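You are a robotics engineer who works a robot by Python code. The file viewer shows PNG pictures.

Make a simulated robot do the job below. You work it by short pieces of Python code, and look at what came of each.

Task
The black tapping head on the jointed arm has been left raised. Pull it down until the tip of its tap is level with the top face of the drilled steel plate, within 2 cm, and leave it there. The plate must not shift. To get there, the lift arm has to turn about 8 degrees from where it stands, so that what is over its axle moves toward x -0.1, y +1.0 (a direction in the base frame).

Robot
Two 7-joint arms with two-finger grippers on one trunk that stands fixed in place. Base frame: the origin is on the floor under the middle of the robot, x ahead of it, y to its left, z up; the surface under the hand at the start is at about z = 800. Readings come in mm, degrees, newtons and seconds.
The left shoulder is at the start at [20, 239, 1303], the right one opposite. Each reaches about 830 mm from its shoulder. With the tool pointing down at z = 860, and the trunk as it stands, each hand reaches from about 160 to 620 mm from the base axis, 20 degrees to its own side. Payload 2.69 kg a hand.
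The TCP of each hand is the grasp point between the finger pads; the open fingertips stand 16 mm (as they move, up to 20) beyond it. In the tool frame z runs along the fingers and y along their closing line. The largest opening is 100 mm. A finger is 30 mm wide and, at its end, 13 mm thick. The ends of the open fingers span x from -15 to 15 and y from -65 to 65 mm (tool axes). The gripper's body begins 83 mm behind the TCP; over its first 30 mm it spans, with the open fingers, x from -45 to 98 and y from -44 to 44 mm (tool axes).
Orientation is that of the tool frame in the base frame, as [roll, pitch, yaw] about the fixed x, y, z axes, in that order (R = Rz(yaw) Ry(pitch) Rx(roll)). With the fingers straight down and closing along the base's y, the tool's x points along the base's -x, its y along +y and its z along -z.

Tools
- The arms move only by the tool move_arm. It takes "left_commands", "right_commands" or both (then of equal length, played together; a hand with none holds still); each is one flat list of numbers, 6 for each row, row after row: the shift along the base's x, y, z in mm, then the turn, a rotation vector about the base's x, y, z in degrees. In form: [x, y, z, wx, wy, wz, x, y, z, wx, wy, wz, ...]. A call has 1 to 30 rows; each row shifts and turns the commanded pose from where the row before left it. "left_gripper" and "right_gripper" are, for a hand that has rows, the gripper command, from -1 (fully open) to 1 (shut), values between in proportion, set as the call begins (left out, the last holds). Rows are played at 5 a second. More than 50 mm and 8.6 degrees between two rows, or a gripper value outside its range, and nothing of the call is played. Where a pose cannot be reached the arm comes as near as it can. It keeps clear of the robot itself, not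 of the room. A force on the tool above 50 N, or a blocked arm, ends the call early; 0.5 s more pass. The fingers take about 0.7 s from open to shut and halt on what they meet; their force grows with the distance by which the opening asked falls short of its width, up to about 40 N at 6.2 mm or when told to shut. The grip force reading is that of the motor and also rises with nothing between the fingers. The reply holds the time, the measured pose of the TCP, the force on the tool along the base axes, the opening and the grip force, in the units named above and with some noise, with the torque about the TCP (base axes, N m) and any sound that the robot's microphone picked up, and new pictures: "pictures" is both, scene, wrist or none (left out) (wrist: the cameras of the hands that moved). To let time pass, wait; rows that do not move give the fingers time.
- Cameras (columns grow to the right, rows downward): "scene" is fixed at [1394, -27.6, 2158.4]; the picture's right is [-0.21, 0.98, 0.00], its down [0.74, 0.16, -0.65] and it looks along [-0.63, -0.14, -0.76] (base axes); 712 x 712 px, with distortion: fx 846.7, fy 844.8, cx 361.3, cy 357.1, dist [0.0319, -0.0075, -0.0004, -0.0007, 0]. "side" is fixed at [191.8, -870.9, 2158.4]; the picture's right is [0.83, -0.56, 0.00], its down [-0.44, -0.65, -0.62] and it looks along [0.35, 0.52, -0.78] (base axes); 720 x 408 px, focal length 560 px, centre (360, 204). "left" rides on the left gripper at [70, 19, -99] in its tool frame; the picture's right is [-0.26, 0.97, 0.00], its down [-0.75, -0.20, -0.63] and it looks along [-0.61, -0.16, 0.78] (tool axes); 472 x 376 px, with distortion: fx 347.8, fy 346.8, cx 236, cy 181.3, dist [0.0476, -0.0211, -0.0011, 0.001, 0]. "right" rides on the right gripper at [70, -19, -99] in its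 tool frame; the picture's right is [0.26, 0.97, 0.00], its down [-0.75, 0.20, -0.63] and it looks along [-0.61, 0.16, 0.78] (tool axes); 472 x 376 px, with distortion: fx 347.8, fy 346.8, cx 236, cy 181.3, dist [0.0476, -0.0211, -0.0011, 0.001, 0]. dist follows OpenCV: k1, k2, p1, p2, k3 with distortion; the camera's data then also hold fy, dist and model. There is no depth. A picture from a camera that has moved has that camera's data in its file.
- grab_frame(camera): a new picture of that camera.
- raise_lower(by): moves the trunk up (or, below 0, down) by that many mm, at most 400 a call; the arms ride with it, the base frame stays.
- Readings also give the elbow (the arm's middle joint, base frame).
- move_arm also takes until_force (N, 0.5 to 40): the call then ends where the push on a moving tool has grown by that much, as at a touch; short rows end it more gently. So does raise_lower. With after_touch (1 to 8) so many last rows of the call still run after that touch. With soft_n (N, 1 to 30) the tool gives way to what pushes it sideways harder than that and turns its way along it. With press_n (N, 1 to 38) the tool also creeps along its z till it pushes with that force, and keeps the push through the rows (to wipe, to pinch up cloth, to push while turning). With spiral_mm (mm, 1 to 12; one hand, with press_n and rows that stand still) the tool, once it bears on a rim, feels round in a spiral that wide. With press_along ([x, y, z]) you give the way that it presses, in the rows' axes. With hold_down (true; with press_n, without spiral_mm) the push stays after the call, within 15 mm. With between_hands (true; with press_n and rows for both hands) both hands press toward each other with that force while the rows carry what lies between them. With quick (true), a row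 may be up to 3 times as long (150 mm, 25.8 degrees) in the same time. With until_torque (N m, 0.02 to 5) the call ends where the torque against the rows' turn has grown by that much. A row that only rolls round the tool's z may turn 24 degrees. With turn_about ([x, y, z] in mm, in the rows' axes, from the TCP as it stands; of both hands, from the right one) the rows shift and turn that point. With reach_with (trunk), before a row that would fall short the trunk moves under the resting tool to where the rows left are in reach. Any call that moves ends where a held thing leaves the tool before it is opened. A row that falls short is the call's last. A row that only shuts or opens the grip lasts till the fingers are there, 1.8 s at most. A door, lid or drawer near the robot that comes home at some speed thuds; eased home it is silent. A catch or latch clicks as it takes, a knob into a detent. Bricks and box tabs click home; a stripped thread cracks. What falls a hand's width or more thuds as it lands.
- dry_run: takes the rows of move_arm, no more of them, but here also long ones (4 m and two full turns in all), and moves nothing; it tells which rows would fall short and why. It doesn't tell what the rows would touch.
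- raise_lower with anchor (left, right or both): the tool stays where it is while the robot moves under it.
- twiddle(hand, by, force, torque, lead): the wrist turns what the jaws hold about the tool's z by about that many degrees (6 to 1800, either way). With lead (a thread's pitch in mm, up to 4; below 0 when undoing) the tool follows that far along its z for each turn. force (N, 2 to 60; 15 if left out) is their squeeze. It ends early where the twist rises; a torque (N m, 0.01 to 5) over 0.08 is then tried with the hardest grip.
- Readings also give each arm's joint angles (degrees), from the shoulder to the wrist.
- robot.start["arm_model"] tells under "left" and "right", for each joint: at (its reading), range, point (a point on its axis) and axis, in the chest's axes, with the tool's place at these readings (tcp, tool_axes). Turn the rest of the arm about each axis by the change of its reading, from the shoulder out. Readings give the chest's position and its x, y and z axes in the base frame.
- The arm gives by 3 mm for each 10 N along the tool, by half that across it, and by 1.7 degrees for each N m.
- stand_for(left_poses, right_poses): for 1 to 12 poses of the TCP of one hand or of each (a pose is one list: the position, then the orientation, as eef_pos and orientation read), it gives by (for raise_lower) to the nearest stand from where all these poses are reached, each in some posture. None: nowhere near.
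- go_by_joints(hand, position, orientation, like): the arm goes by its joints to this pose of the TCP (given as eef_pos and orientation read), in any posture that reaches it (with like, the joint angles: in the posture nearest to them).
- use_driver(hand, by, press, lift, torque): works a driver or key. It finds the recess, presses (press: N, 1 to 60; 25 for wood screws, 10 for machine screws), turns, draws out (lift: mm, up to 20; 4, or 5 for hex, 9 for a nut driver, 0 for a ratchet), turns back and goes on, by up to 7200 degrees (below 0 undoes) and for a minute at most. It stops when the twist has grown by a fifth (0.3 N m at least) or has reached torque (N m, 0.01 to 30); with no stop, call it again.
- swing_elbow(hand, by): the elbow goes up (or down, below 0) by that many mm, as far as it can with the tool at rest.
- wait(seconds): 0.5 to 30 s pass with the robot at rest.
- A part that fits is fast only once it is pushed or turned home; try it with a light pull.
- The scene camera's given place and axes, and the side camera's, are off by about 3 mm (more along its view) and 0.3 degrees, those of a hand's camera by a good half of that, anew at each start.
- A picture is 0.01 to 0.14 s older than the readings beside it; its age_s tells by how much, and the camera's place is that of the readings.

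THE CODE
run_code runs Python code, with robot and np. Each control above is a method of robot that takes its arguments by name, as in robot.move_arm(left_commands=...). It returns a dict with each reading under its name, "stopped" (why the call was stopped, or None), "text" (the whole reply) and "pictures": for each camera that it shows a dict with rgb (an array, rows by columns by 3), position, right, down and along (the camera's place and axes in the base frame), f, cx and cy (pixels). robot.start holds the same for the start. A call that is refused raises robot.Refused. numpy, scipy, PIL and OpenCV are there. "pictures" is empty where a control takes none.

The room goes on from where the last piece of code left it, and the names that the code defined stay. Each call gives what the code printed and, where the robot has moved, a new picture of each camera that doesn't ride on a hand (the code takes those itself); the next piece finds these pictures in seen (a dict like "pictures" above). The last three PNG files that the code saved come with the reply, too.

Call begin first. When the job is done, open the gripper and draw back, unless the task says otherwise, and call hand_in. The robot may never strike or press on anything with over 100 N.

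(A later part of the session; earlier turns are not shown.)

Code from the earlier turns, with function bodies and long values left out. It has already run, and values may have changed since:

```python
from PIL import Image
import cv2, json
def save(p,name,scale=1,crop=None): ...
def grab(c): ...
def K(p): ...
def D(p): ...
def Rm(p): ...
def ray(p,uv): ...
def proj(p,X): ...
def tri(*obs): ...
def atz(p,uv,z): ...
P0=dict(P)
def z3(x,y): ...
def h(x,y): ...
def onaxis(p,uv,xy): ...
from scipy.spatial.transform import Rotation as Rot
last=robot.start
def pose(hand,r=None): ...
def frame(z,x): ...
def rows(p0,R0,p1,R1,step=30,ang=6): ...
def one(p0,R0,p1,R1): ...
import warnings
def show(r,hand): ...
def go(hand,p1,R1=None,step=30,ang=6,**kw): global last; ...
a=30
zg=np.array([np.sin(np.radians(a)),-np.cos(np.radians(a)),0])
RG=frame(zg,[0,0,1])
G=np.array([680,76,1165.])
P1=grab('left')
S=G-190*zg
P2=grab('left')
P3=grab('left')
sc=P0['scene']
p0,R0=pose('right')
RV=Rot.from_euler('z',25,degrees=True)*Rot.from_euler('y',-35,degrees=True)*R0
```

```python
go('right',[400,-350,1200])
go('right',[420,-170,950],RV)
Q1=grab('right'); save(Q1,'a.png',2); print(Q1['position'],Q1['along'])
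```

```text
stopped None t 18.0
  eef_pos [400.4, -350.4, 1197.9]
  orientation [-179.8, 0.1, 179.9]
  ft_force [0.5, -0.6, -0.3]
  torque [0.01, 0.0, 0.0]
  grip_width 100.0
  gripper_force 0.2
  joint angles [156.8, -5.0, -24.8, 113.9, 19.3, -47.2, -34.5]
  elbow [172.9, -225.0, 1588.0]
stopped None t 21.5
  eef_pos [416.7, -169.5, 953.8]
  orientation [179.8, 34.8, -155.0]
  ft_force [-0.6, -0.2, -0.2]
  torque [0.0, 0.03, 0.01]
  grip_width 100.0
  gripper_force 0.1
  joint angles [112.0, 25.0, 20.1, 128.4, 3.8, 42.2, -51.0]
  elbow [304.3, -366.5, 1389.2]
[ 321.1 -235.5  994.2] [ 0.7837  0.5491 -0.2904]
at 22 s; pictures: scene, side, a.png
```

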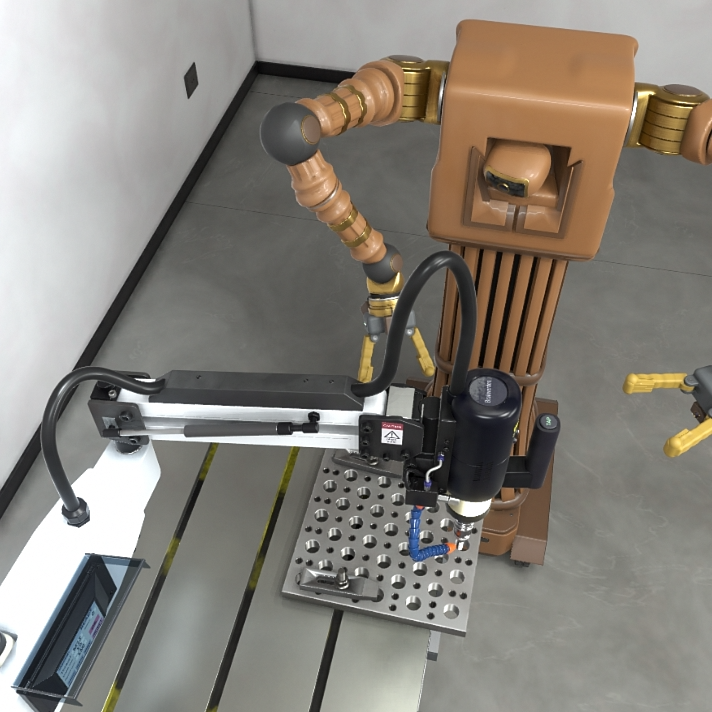

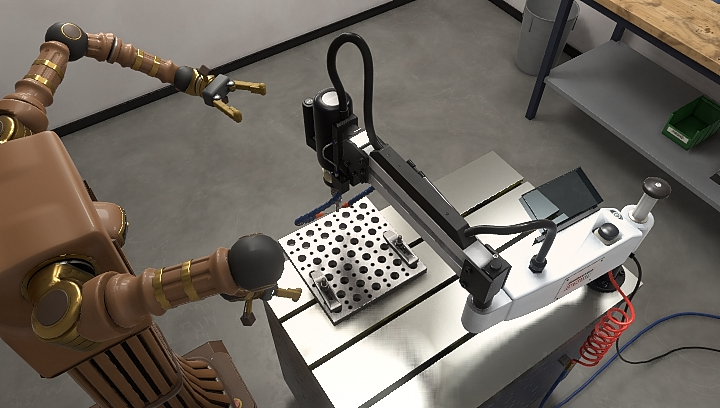

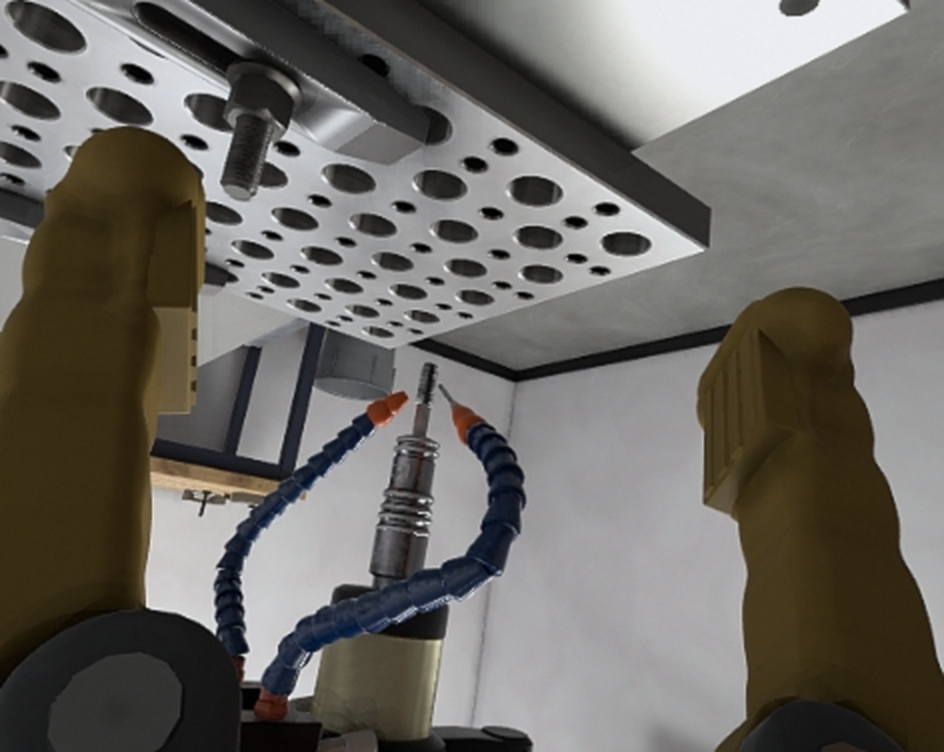

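```python
print('tip',tri((Q1,h(430,363)),(P1,h(599,421)),(P3,h(564,258))))
print('corner far',tri((Q1,h(390,349)),(P1,h(459,455)),(P3,h(401,316))))
print('corner near',tri((Q1,h(709,248)),(P0['left'],h(569,3)),(P0['right'],h(843,116))))
print('tip on axis',onaxis(Q1,h(430,363),(703,-6)))
G=np.array([688,82,1165.])
go('left',G-70*zg,RG)
P4=grab('left')
im=P4['rgb'].copy()
im=cv2.resize(im,None,fx=2,fy=2,interpolation=cv2.INTER_CUBIC)
for z in range(1090,1240,20):
    for s in (-17,0,17):
        u=proj(P4,np.array([G[0],G[1],z])+s*RG.as_matrix()[:,1])[0]*2+.5
        cv2.circle(im,(int(u[0]),int(u[1])),3,(255,0,0),-1)
Image.fromarray(im).save('a.png')
```

```text
tip (array([705.2,  -2.7, 863.7]), [[-1.3, 0.6], [1.3, 2.0], [-1.0, -1.1]])
corner far (array([825.3,  28.5, 824.5]), [[-1.5, 1.4], [1.1, 1.0], [-0.3, 1.1]])
corner near (array([513.6,  27.3, 824.6]), [[-1.7, 0.7], [0.1, -3.3], [-1.0, 1.4]])
tip on axis [701.3  -3.3 863.7]
stopped None t 23.1
  eef_pos [654.3, 144.8, 1165.3]
  orientation [62.5, -89.5, 57.5]
  ft_force [-0.3, -0.3, -0.3]
  torque [-0.01, -0.03, 0.02]
  grip_width 99.9
  gripper_force 0.1
  joint angles [99.4, 36.6, 46.4, 72.7, 61.6, -46.0, 39.4]
  elbow [291.8, 414.4, 1328.7]
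at 23 s; pictures: scene, side, a.png
```

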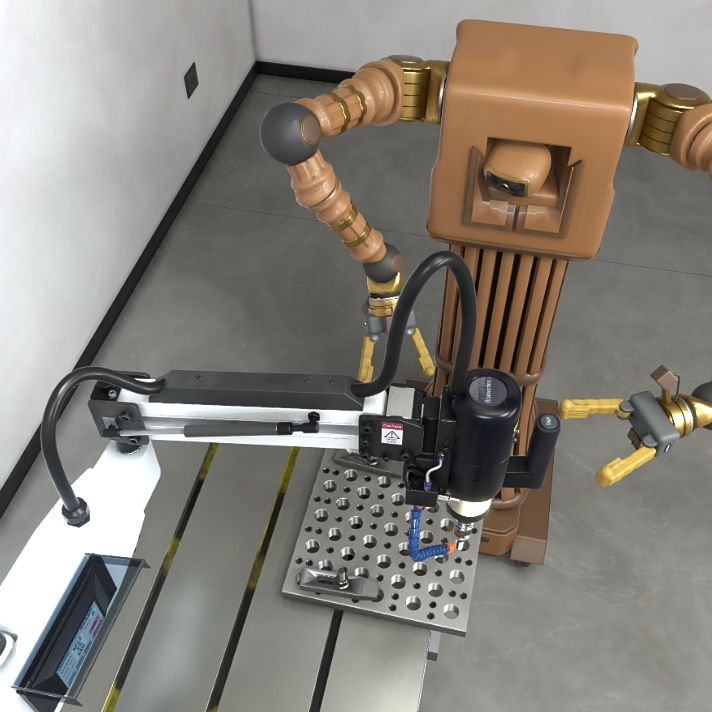

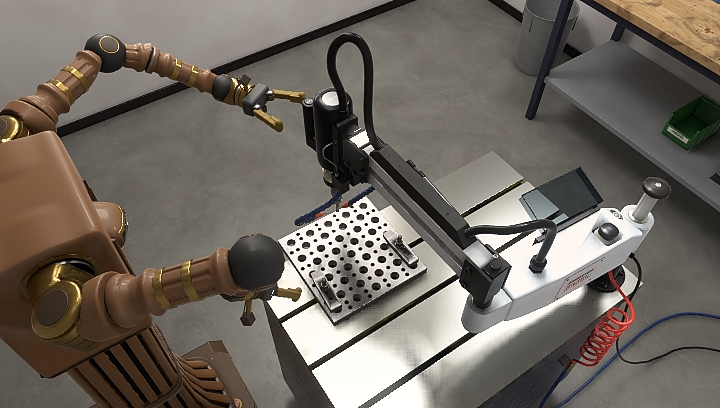

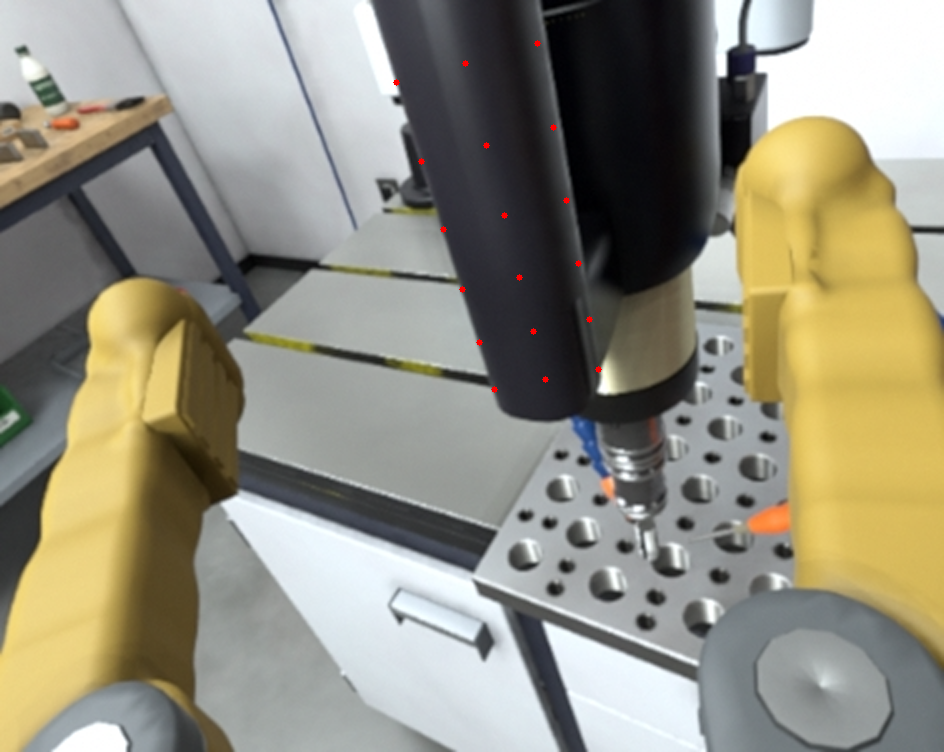

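```python
print('switch',tri((P2,h(515,228)),(sc,z3(564,304))))
print('bracket top',onaxis(sc,z3(600,428),(702,70)))
G=np.array([688,82,1155.])
go('left',G-70*zg,RG,left_gripper=-0.5)
go('left',G,RG,step=10,until_force=6)
P5=grab('left'); save(P5,'a.png',2)
save(grab('side'),'b.png',5,(240,60,400,220))
```

```text
switch (array([ 701.4,   40.8, 1221.6]), [[3.2, -3.0], [1.6, 2.4]])
bracket top [ 701.7   67.8 1134.5]
stopped None t 24.0
  eef_pos [653.2, 144.5, 1156.1]
  orientation [-111.3, -89.8, -128.7]
  ft_force [-0.5, 0.7, -0.3]
  torque [0.03, -0.02, 0.01]
  grip_width 74.9
  gripper_force 0.0
  joint angles [98.2, 36.4, 46.8, 72.6, 61.9, -45.7, 37.8]
  elbow [289.9, 414.9, 1322.0]
stopped None t 27.3
  eef_pos [687.9, 80.4, 1154.6]
  orientation [-108.8, -89.8, -131.3]
  ft_force [-0.5, -0.8, -0.1]
  torque [-0.01, 0.0, -0.01]
  grip_width 74.9
  gripper_force 0.1
  joint angles [94.6, 25.6, 49.8, 62.1, 64.2, -43.4, 40.2]
  elbow [320.8, 360.2, 1308.2]
at 27 s; pictures: scene, side, a.png, b.png
```

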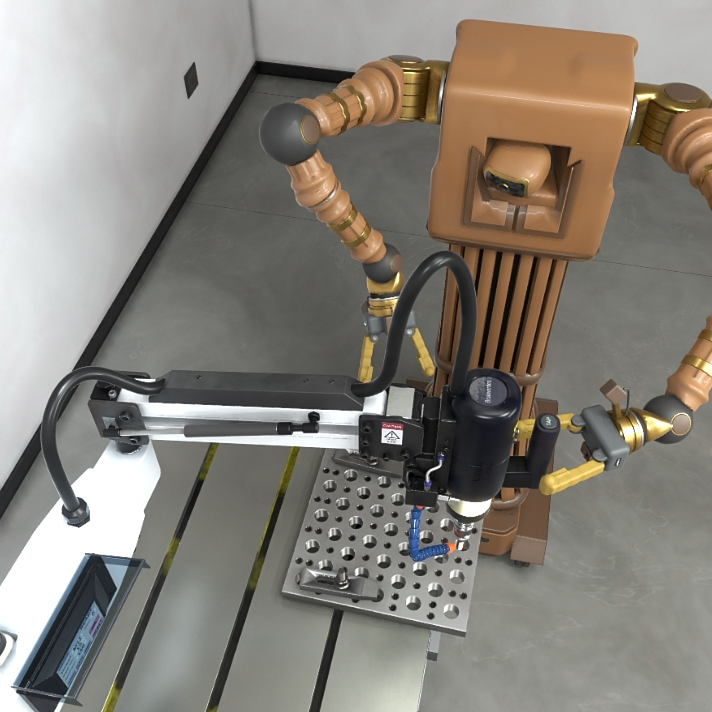

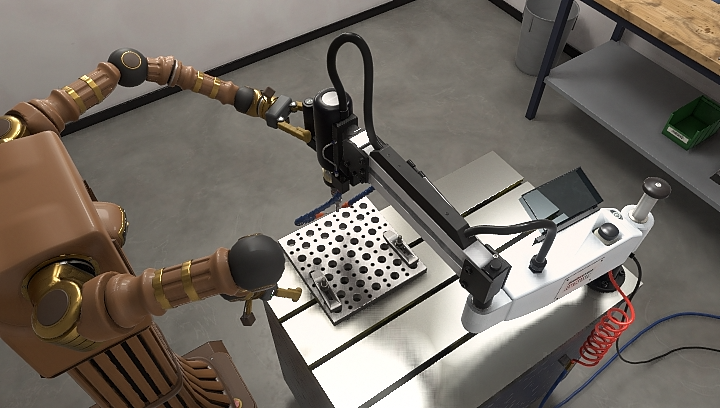

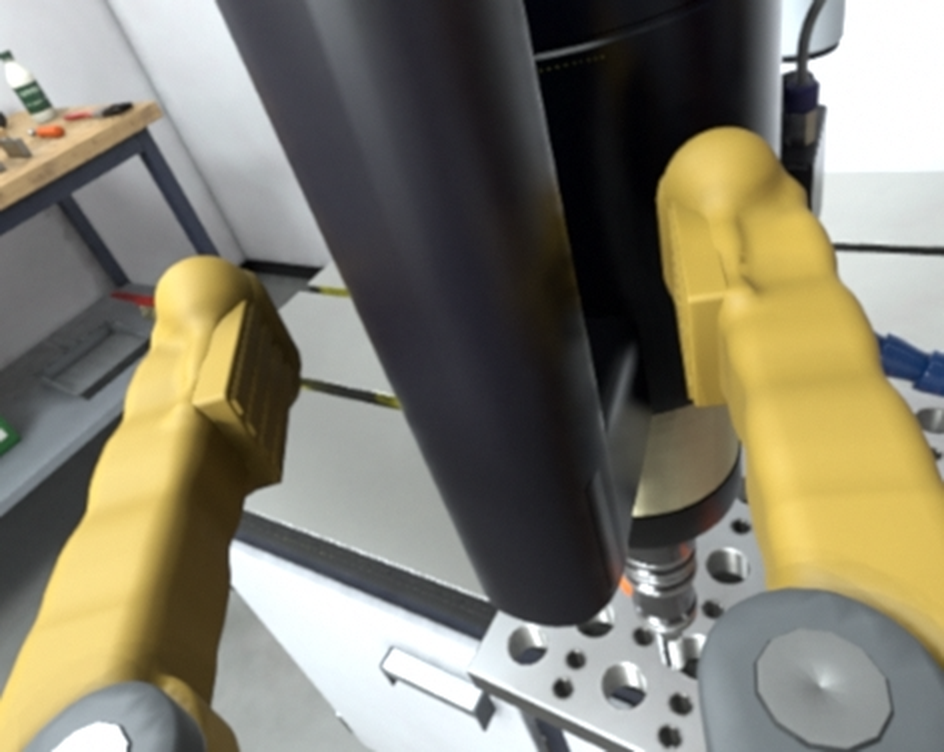

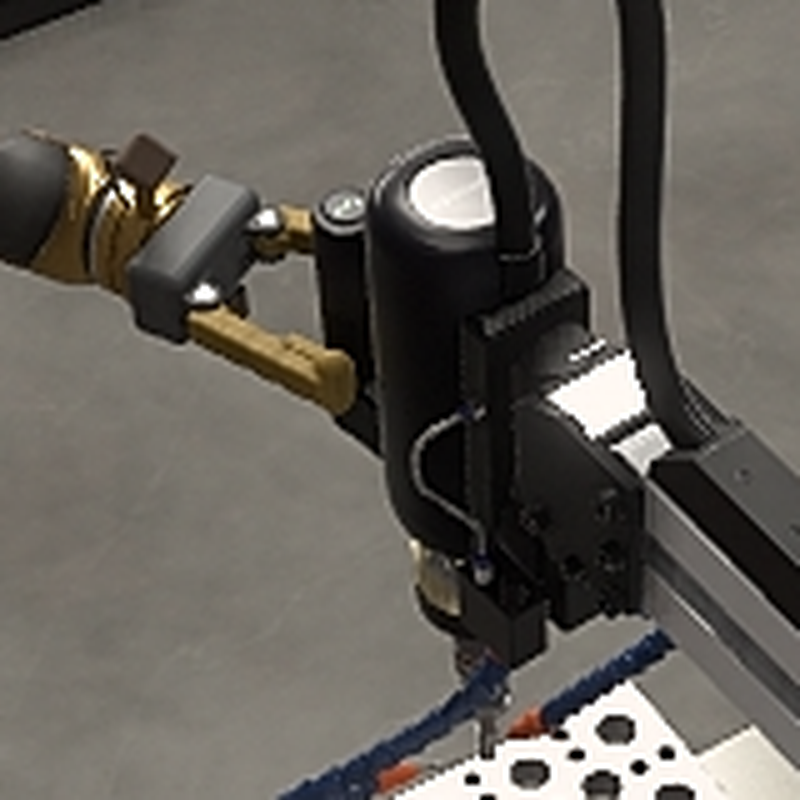

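```python
last=robot.move_arm(left_commands=[0]*6*2,left_gripper=0.1); show(last,'left')
last=robot.move_arm(left_commands=[0]*6*5,left_gripper=1); show(last,'left'); print(last['text'])
P6=grab('left'); save(P6,'a.png',2)
Q2=grab('right'); save(Q2,'b.png',2)
```

```text
stopped None t 28.1
  eef_pos [686.9, 79.5, 1154.9]
  orientation [-103.4, -89.7, -137.0]
  ft_force [-0.8, 0.2, 0.4]
  torque [0.0, -0.01, 0.0]
  grip_width 44.7
  gripper_force 0.0
  joint angles [94.5, 25.4, 49.7, 61.8, 64.0, -43.7, 40.4]
  elbow [319.7, 357.3, 1307.1]
stopped None t 29.7
  eef_pos [687.4, 79.1, 1154.9]
  orientation [142.2, -89.8, -22.3]
  ft_force [-0.3, -2.2, -0.1]
  torque [0.04, 0.17, -0.14]
  grip_width 27.2
  gripper_force 39.9
  joint angles [94.6, 25.4, 49.6, 61.9, 64.1, -43.5, 40.7]
  elbow [319.7, 357.3, 1307.1]
t: 29.7
left_eef_pos: [687.4, 79.1, 1154.9]
left_orientation: [142.2, -89.8, -22.3]
left_ft_force: [-0.3, -2.2, -0.1]
left_mean force: [0.01, -1.36, 0.15]
left_torque: [0.04, 0.17, -0.14]
left_grip_width: 27.2
left_gripper_force: 39.9
left_joint angles: [94.6, 25.4, 49.6, 61.9, 64.1, -43.5, 40.7]
left_elbow: [319.7, 357.3, 1307.1]
right_eef_pos: [416.7, -169.4, 953.7]
right_orientation: [179.8, 34.8, -155.0]
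right_ft_force: [0.5, -0.7, -1.0]
right_mean force: [-0.13, -0.07, 0.17]
right_torque: [0.0, -0.01, 0.02]
right_grip_width: 100.0
right_gripper_force: 0.0
right_joint angles: [112.0, 25.1, 20.1, 128.4, 3.8, 42.2, -51.1]
right_elbow: [303.3, -364.7, 1385.9]
left joints allow a turn about the tool's z of: [260.0, -130.0]
trunk travel left (down, up): [-529.0, 161.0]
chest position: [22.4, 0.1, 1302.3]
chest axes: [[0.9998, 0.0, -0.0176], [0.0, 1.0, 0.0002], [0.0176, -0.0002, 0.9998]]
at 30 s; pictures: scene, side, a.png, b.png
```

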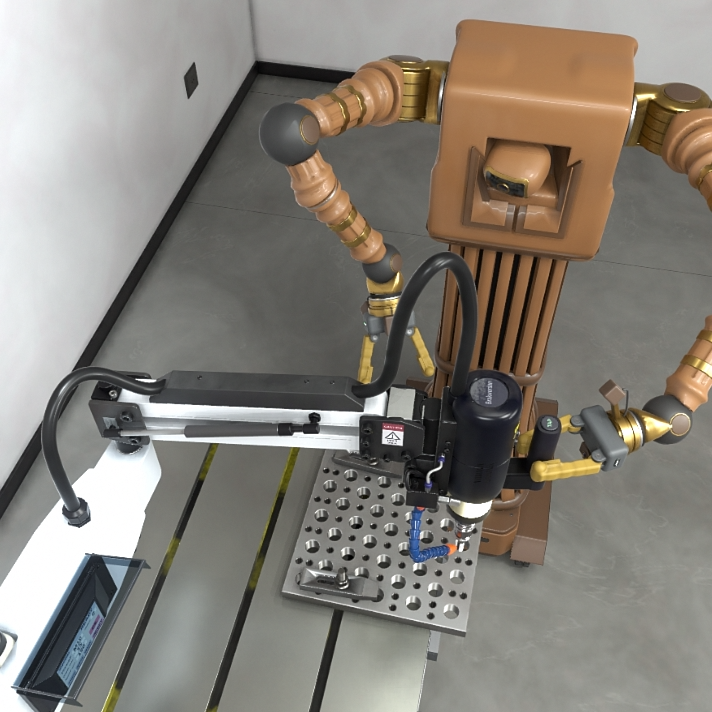

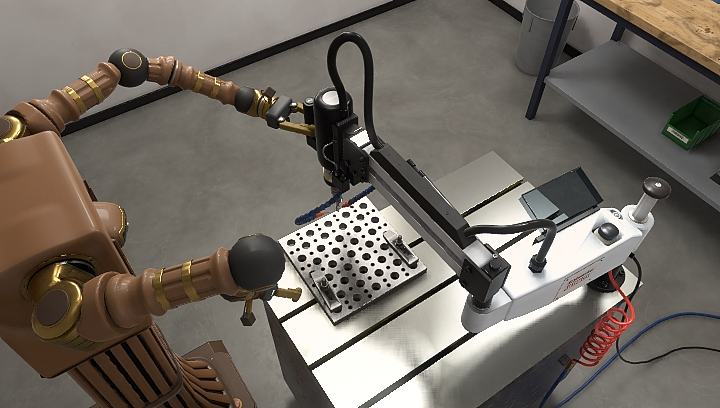

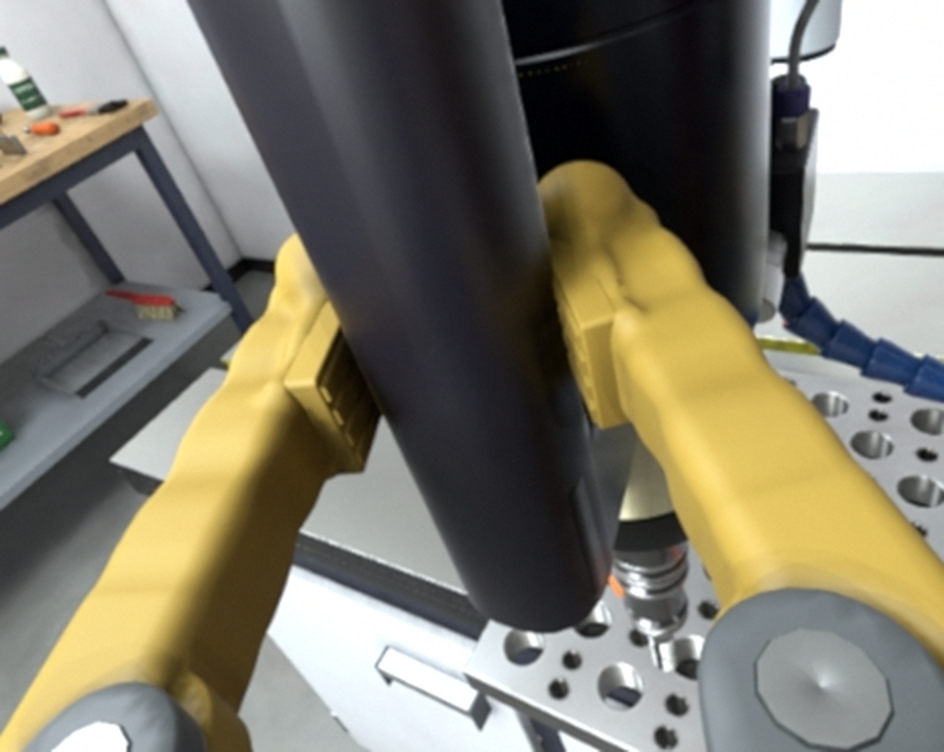

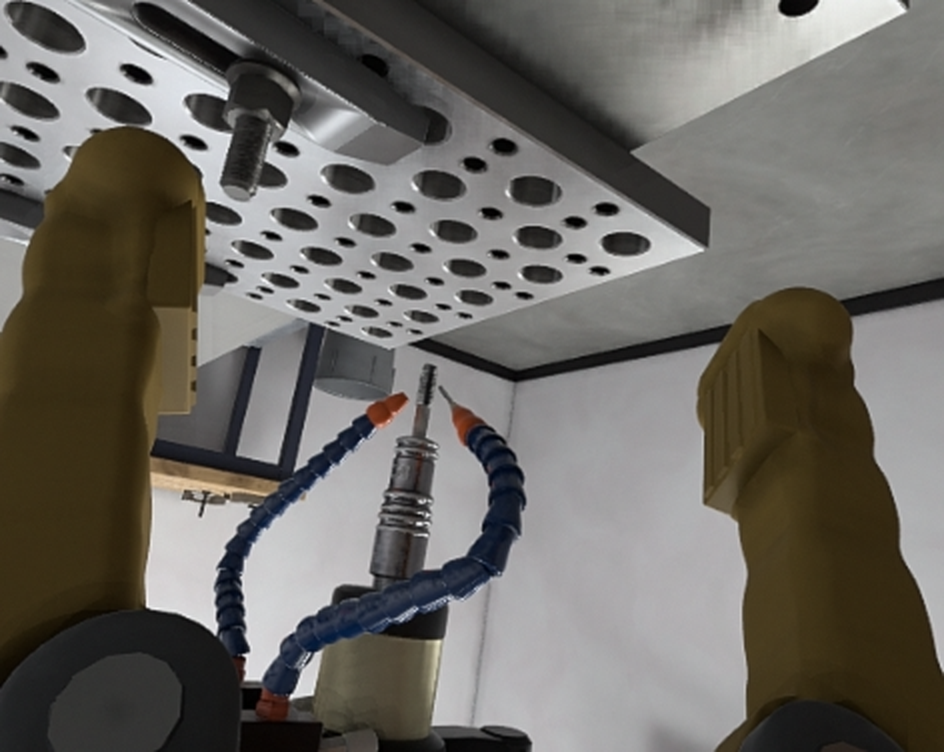

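```python
last=robot.move_arm(left_commands=[-0.03,0.3,-4,0,0,0]*5,until_force=30); show(last,'left')
Q3=grab('right'); save(Q3,'a.png',2)
P7=grab('left'); save(P7,'b.png',2)
```

```text
stopped None t 31.2
  eef_pos [687.6, 79.9, 1137.1]
  orientation [78.4, -90.0, 41.5]
  ft_force [0.0, 0.4, 3.5]
  torque [0.08, 0.27, -0.11]
  grip_width 27.2
  gripper_force 39.9
  joint angles [92.0, 24.6, 49.8, 59.5, 64.0, -45.0, 40.0]
  elbow [323.4, 353.8, 1293.6]
at 31 s; pictures: scene, side, a.png, b.png
```

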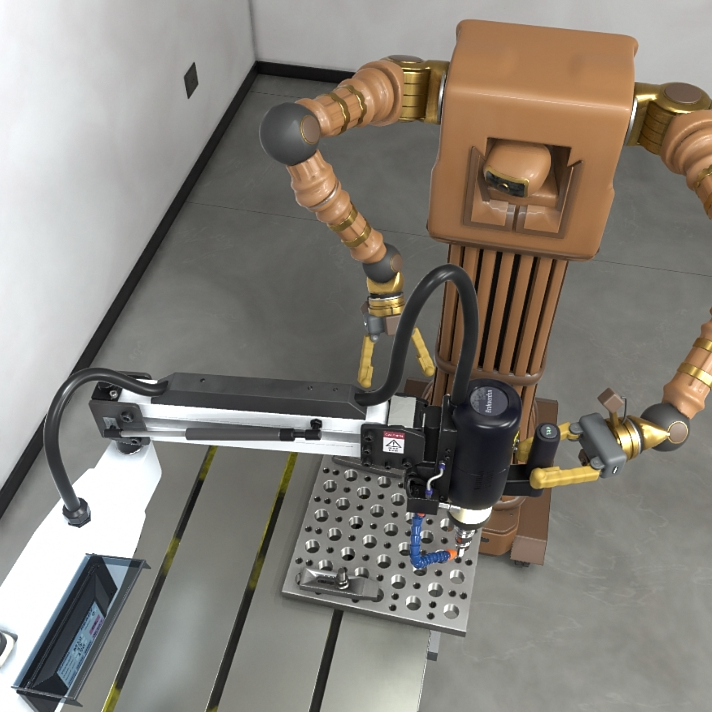

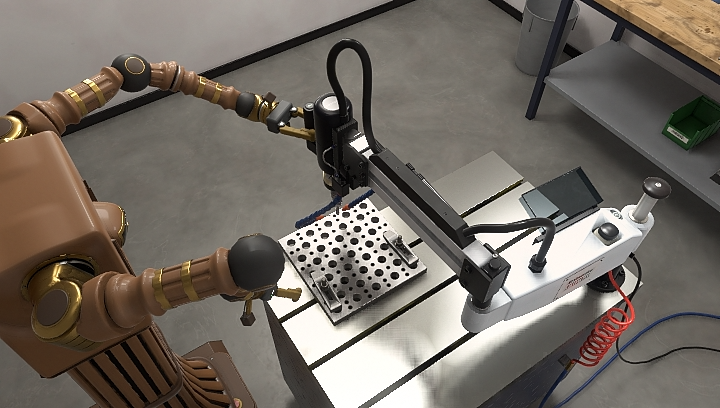

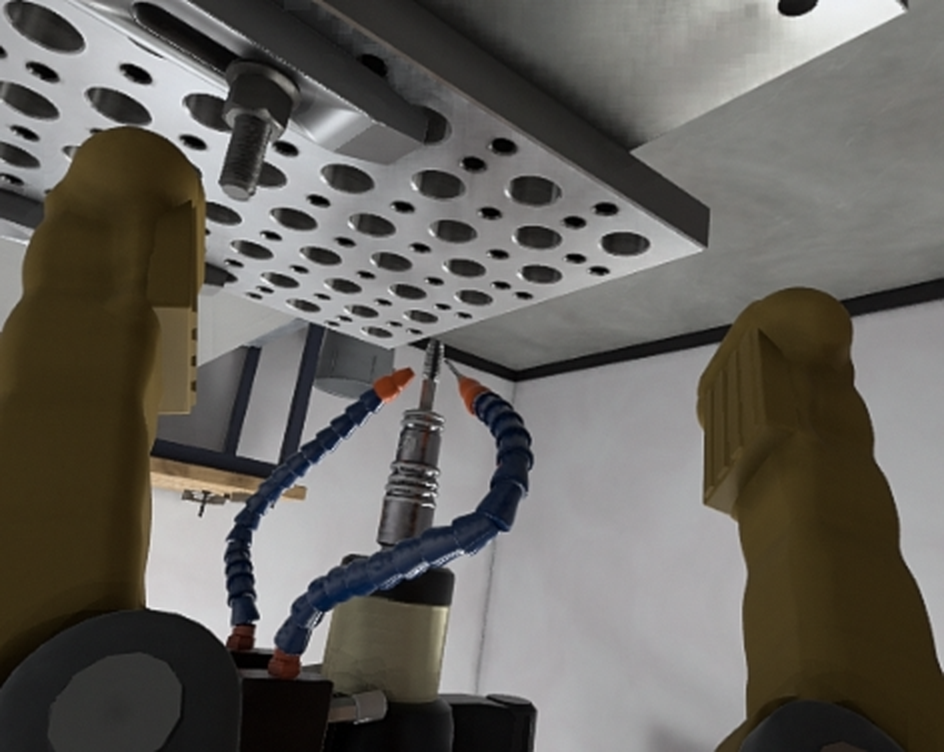

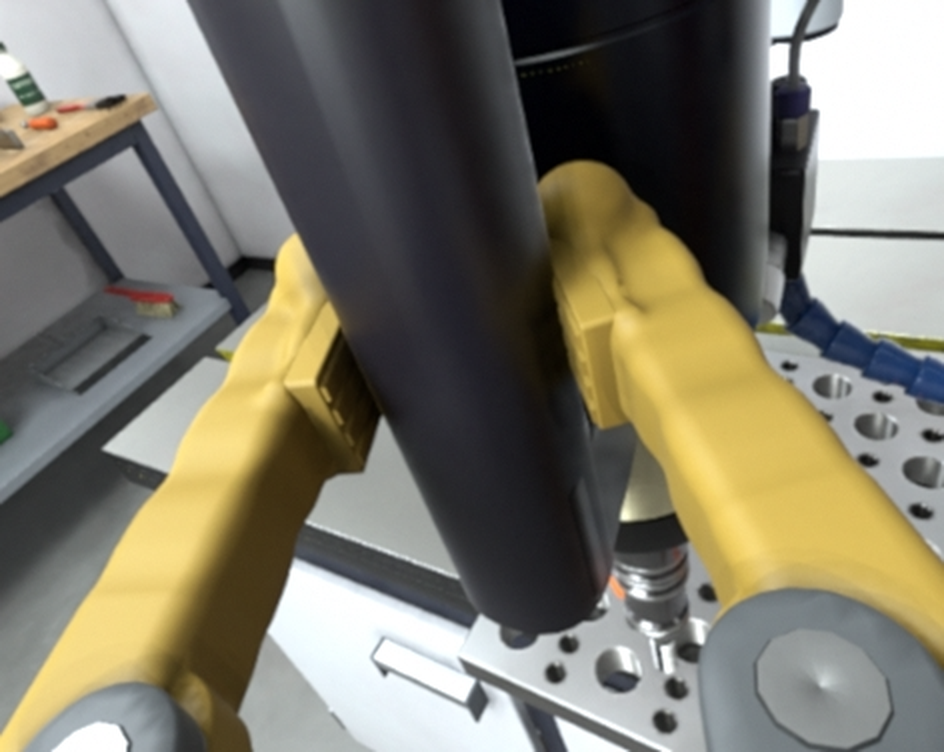

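```python
print('tip',onaxis(Q3,h(436,340),(705,-1)))
last=robot.move_arm(left_commands=[0,0.08,-17/10,0,0,0]*10,until_force=6); show(last,'left')
Q4=grab('right'); save(Q4,'a.png',2); save(Q4,'c.png',6,(170,120,290,220))
P8=grab('left'); save(P8,'b.png',2)
```

```text
tip [7.040e+02 6.000e-01 8.455e+02]
stopped None t 33.7
  eef_pos [688.8, 81.6, 1119.7]
  orientation [25.5, -89.9, 94.4]
  ft_force [0.5, -0.3, 4.8]
  torque [-0.01, 0.21, -0.29]
  grip_width 27.2
  gripper_force 39.8
  joint angles [89.6, 23.5, 49.8, 56.5, 63.8, -46.7, 39.9]
  elbow [324.6, 346.4, 1284.9]
at 34 s; pictures: scene, side, a.png, c.png, b.png
```

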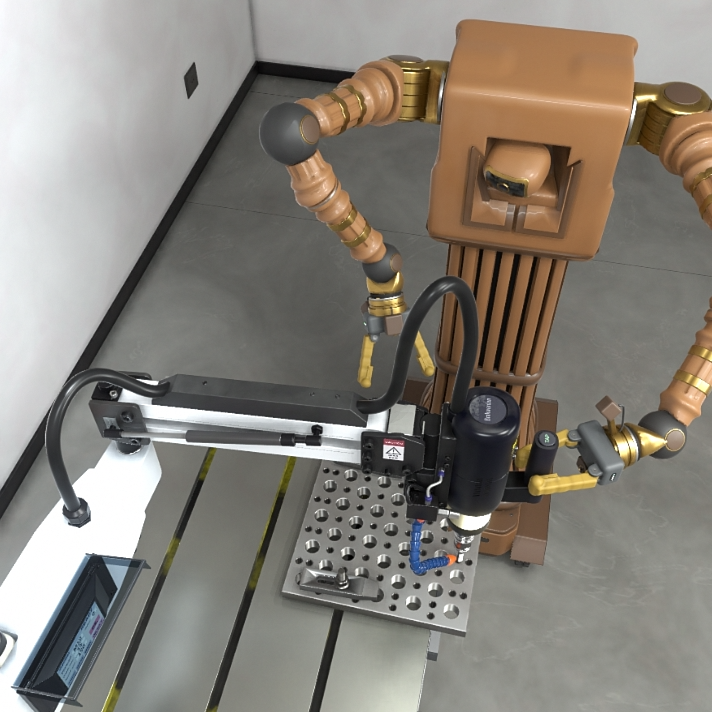

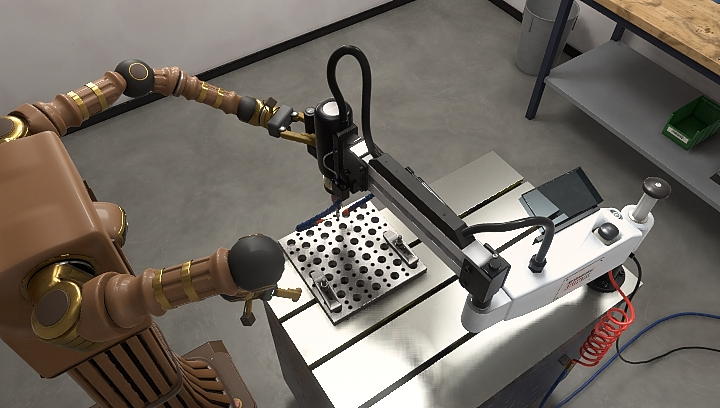

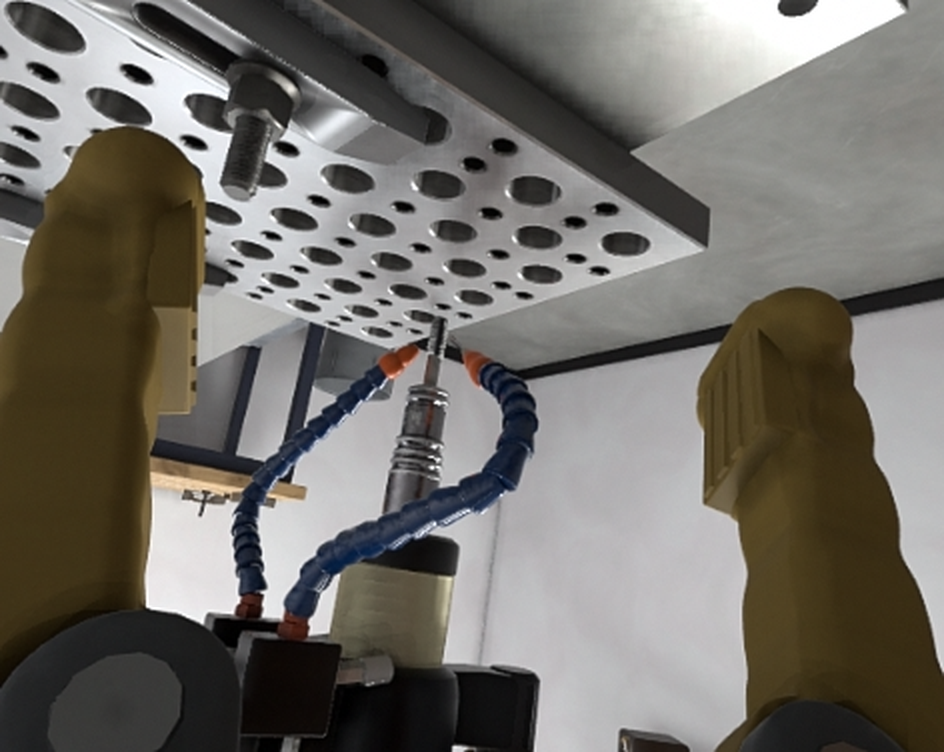

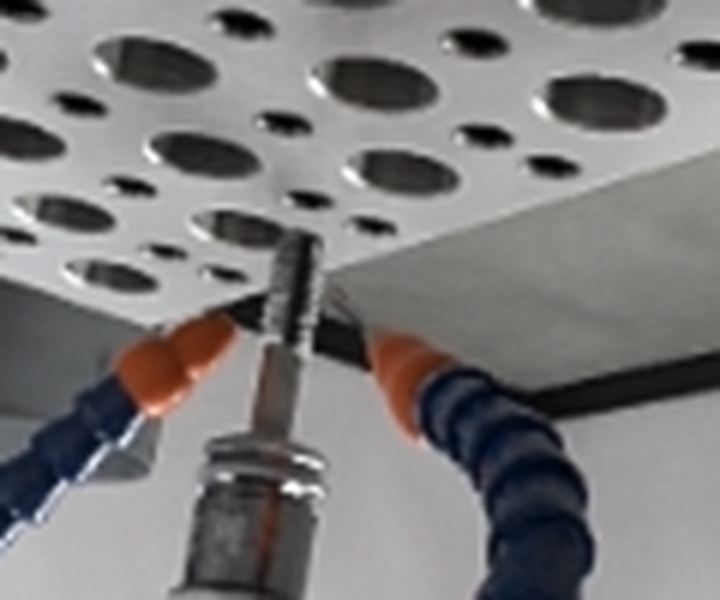

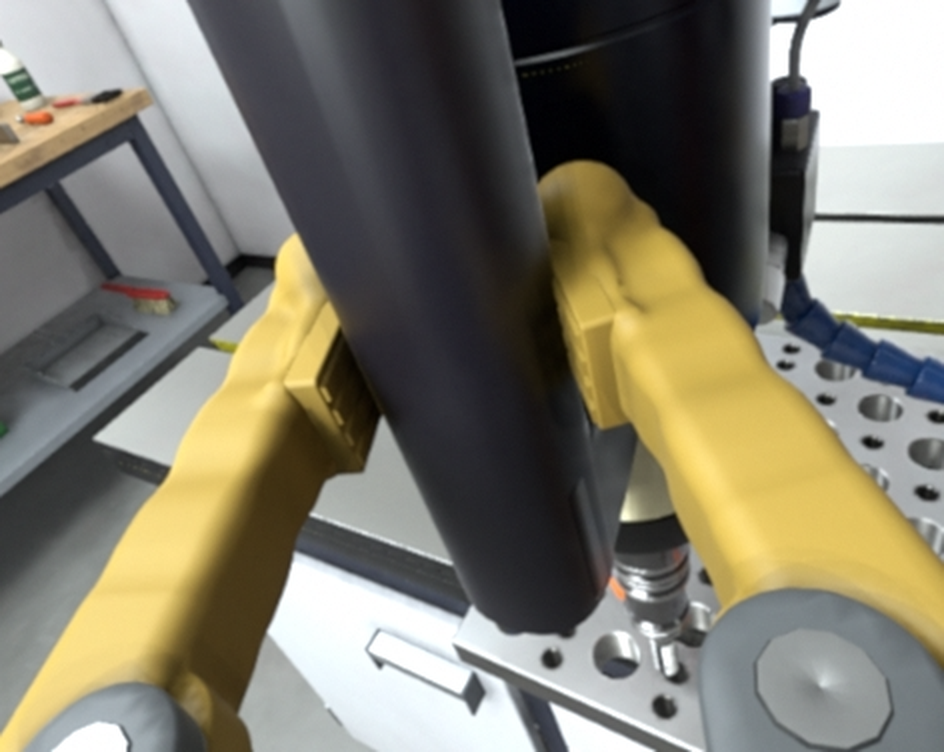

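```python
def z6(x,y): return (170+(x+.5)/6-.5,120+(y+.5)/6-.5)
print('tip',tri((Q4,z6(301,237)),(P8,h(669,673))))
print('hole A (big)',tri((Q4,z6(243,230)),(P8,h(617,654))))
print('hole small',tri((Q4,z6(372,226)),(P8,h(665,706))))
print('hole small2',tri((Q4,z6(223,273)),(P8,h(552,657))))
print('corner',tri((Q4,h(390,349)),(P8,h(454,643))))
save(seen['scene'],'a.png',3,(70,360,420,490))
save(seen['side'],'b.png',5,(320,130,520,320))
```

```text
tip (array([706.2,   1.3, 829.4]), [[-0.5, 0.2], [0.3, 0.8]])
hole A (big) (array([7.345e+02, 4.000e-01, 8.225e+02]), [[-1.7, 0.6], [0.9, 2.5]])
hole small (array([703.3,  16.4, 822.4]), [[-1.7, 0.5], [1.1, 2.7]])
hole small2 (array([766.7,  15.3, 822.3]), [[-1.6, 0.6], [0.8, 2.5]])
corner (array([824.1,  29.1, 822.7]), [[-1.0, 0.4], [0.4, 1.6]])
at 34 s; pictures: a.png, b.png
```

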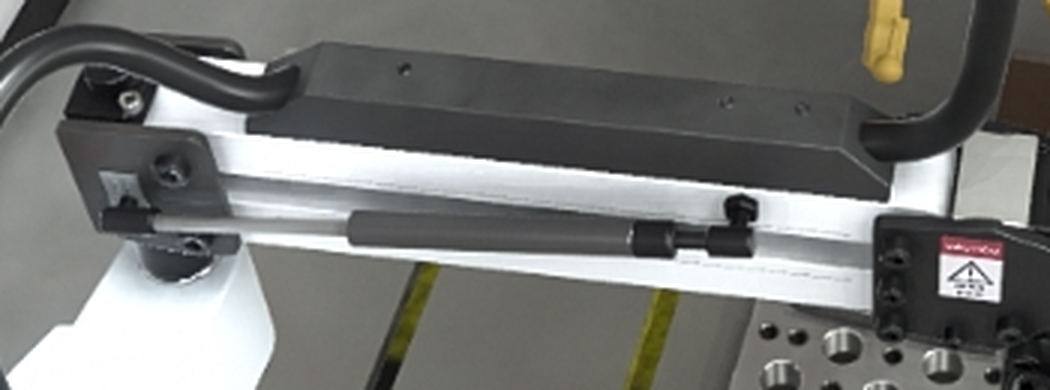

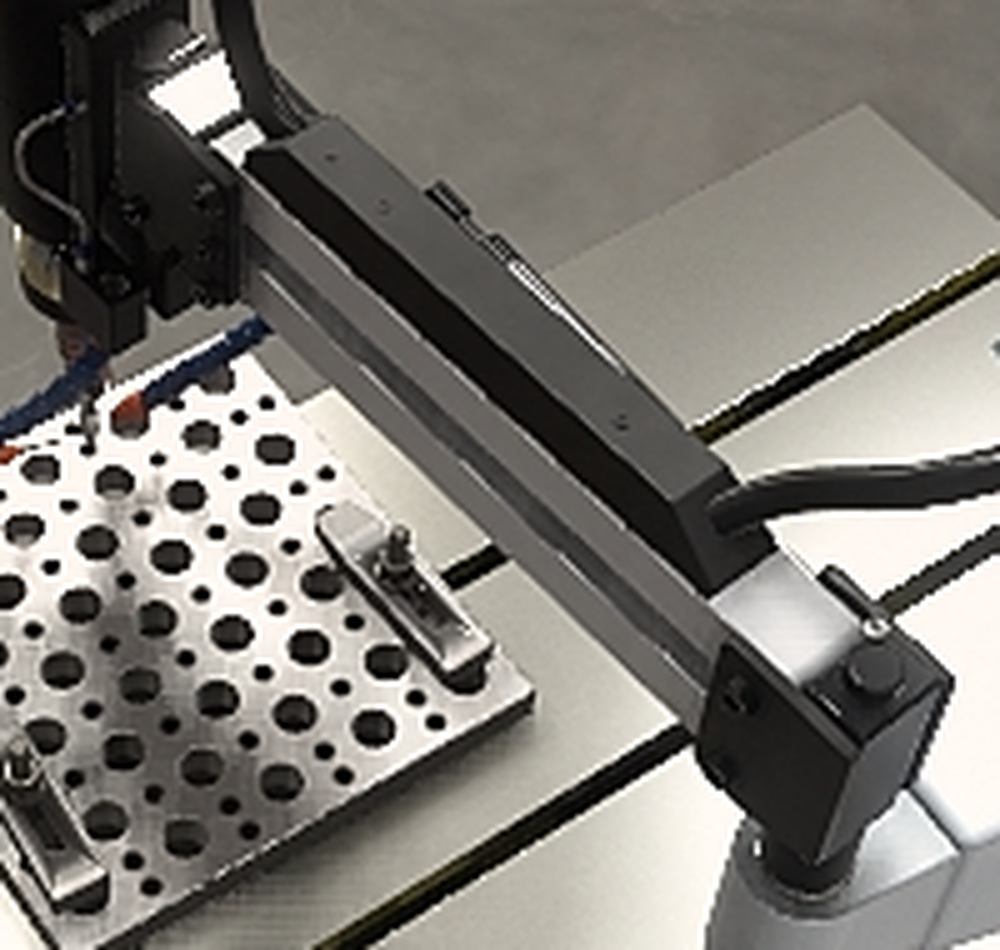

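```python
last=robot.move_arm(left_commands=[0,0,-0.5,0,0,0]*8,until_force=4); show(last,'left')
Q5=grab('right'); save(Q5,'a.png',6,(170,120,290,220))
last=robot.move_arm(left_commands=[0]*6*3,left_gripper=0.25); show(last,'left')
last=robot.move_arm(left_commands=[0]*6*3,left_gripper=-0.4); show(last,'left')
last=robot.wait(seconds=3)
Q6=grab('right'); save(Q6,'b.png',6,(170,120,290,220))
P9=grab('left'); save(P9,'c.png',2)
```

```text
stopped None t 35.5
  eef_pos [686.9, 82.0, 1116.8]
  orientation [21.5, -89.8, 98.5]
  ft_force [0.8, -0.3, 4.1]
  torque [0.01, 0.13, -0.12]
  grip_width 27.2
  gripper_force 40.3
  joint angles [89.0, 23.4, 49.9, 56.3, 63.9, -46.8, 39.5]
  elbow [324.6, 348.1, 1278.3]
stopped None t 36.9
  eef_pos [686.8, 82.2, 1117.2]
  orientation [6.6, -89.8, 113.6]
  ft_force [-0.2, 0.3, 0.5]
  torque [0.02, -0.04, 0.01]
  grip_width 37.2
  gripper_force 0.1
  joint angles [89.1, 23.7, 50.2, 56.9, 64.1, -46.3, 38.9]
  elbow [322.3, 347.4, 1279.4]
stopped None t 38.1
  eef_pos [688.0, 82.4, 1116.0]
  orientation [-12.9, -89.7, 132.8]
  ft_force [0.2, 0.6, 0.7]
  torque [-0.03, 0.03, 0.01]
  grip_width 70.4
  gripper_force 0.0
  joint angles [89.0, 23.5, 50.0, 56.3, 63.9, -46.8, 39.3]
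  elbow [325.0, 345.5, 1279.7]
at 41 s; pictures: scene, side, a.png, b.png, c.png
```

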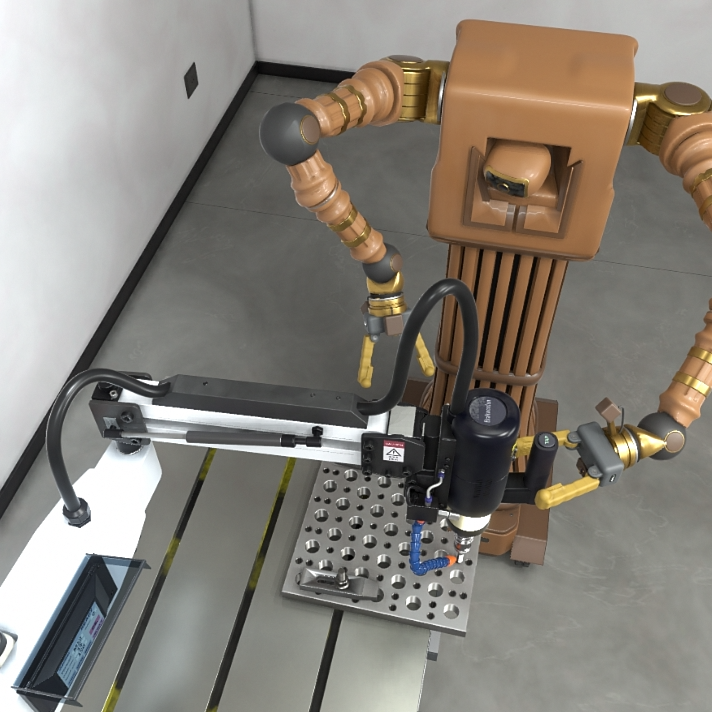

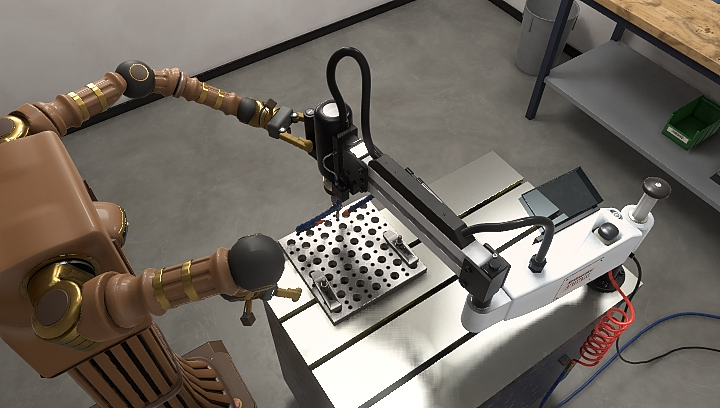

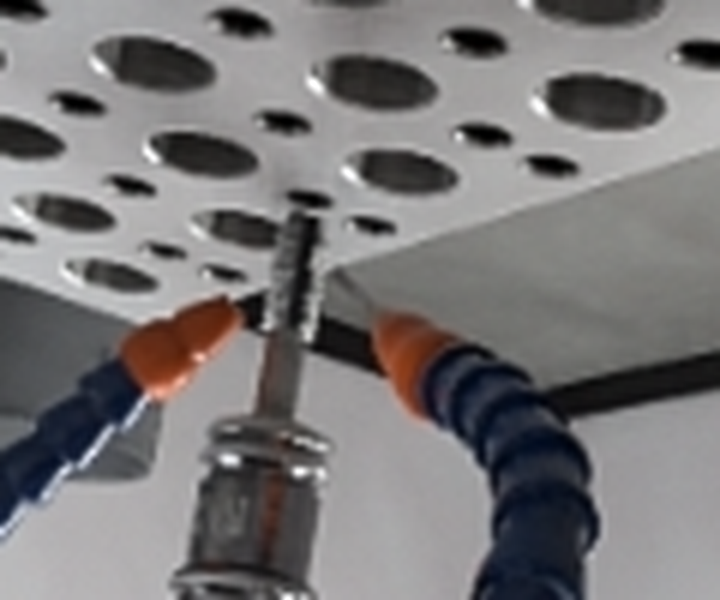

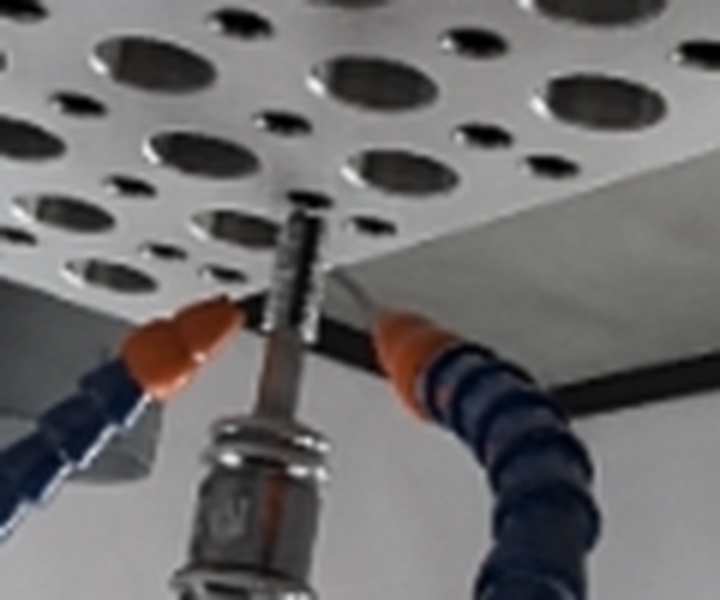

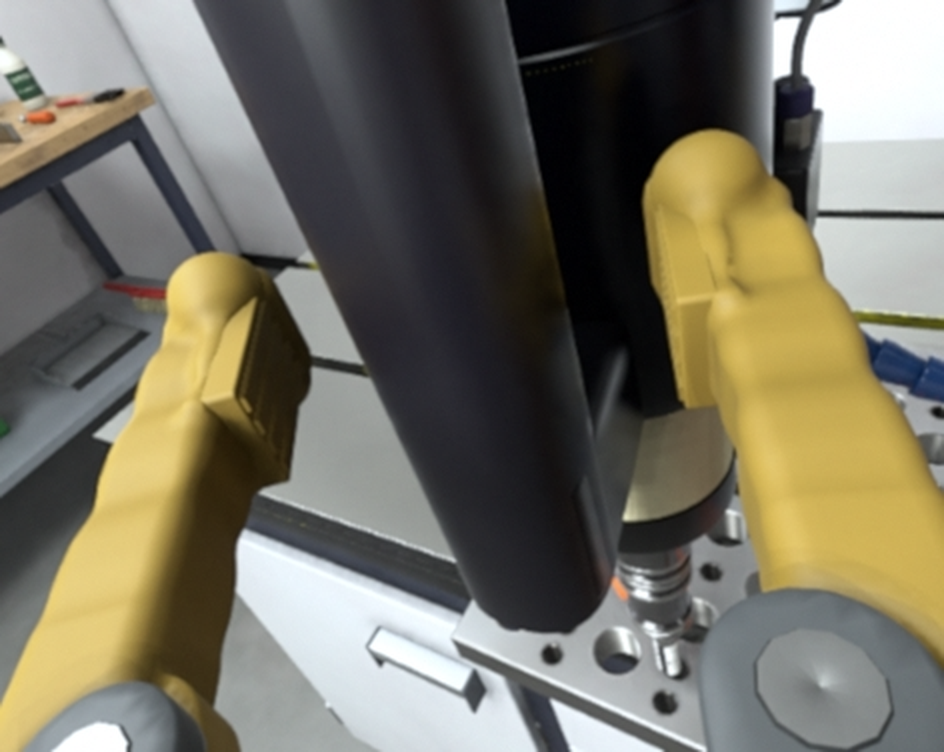

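```python
p,_=pose('left')
go('left',p-80*zg,step=15)
go('left',p-190*zg,left_gripper=-1)
last=robot.wait(seconds=10)
Q7=grab('right'); save(Q7,'a.png',6,(170,120,290,220))
P10=grab('left'); save(P10,'b.png',2)
s1=grab('scene')
g0=cv2.cvtColor(sc['rgb'],cv2.COLOR_RGB2GRAY).astype(np.float32); g1=cv2.cvtColor(s1['rgb'],cv2.COLOR_RGB2GRAY).astype(np.float32)
for b in [(280,520,400,620),(400,580,475,640)]:
    print('plate shift px',cv2.phaseCorrelate(g0[b[1]:b[3],b[0]:b[2]].copy(),g1[b[1]:b[3],b[0]:b[2]].copy()))
```

```text
stopped None t 42.8
  eef_pos [648.6, 151.1, 1111.9]
  orientation [-7.3, -89.8, 127.3]
  ft_force [-0.3, 0.4, -0.7]
  torque [-0.01, -0.01, 0.05]
  grip_width 70.4
  gripper_force 0.0
  joint angles [91.9, 35.8, 47.7, 68.6, 61.5, -49.3, 35.4]
  elbow [299.1, 412.0, 1289.1]
stopped None t 44.1
  eef_pos [592.8, 247.5, 1117.1]
  orientation [-2.6, -89.8, 122.6]
  ft_force [-0.3, 0.3, 0.4]
  torque [0.01, -0.03, 0.01]
  grip_width 99.8
  gripper_force 0.1
  joint angles [97.6, 50.5, 41.4, 77.9, 54.1, -55.2, 36.7]
  elbow [243.4, 473.0, 1311.4]
plate shift px ((-0.017834089633211647, 0.026815155237308375), 0.9510904873212178)
plate shift px ((0.5141026104095872, -0.0025139847865531806), 0.9835927276081509)
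at 54 s; pictures: scene, side, a.png, b.png
```

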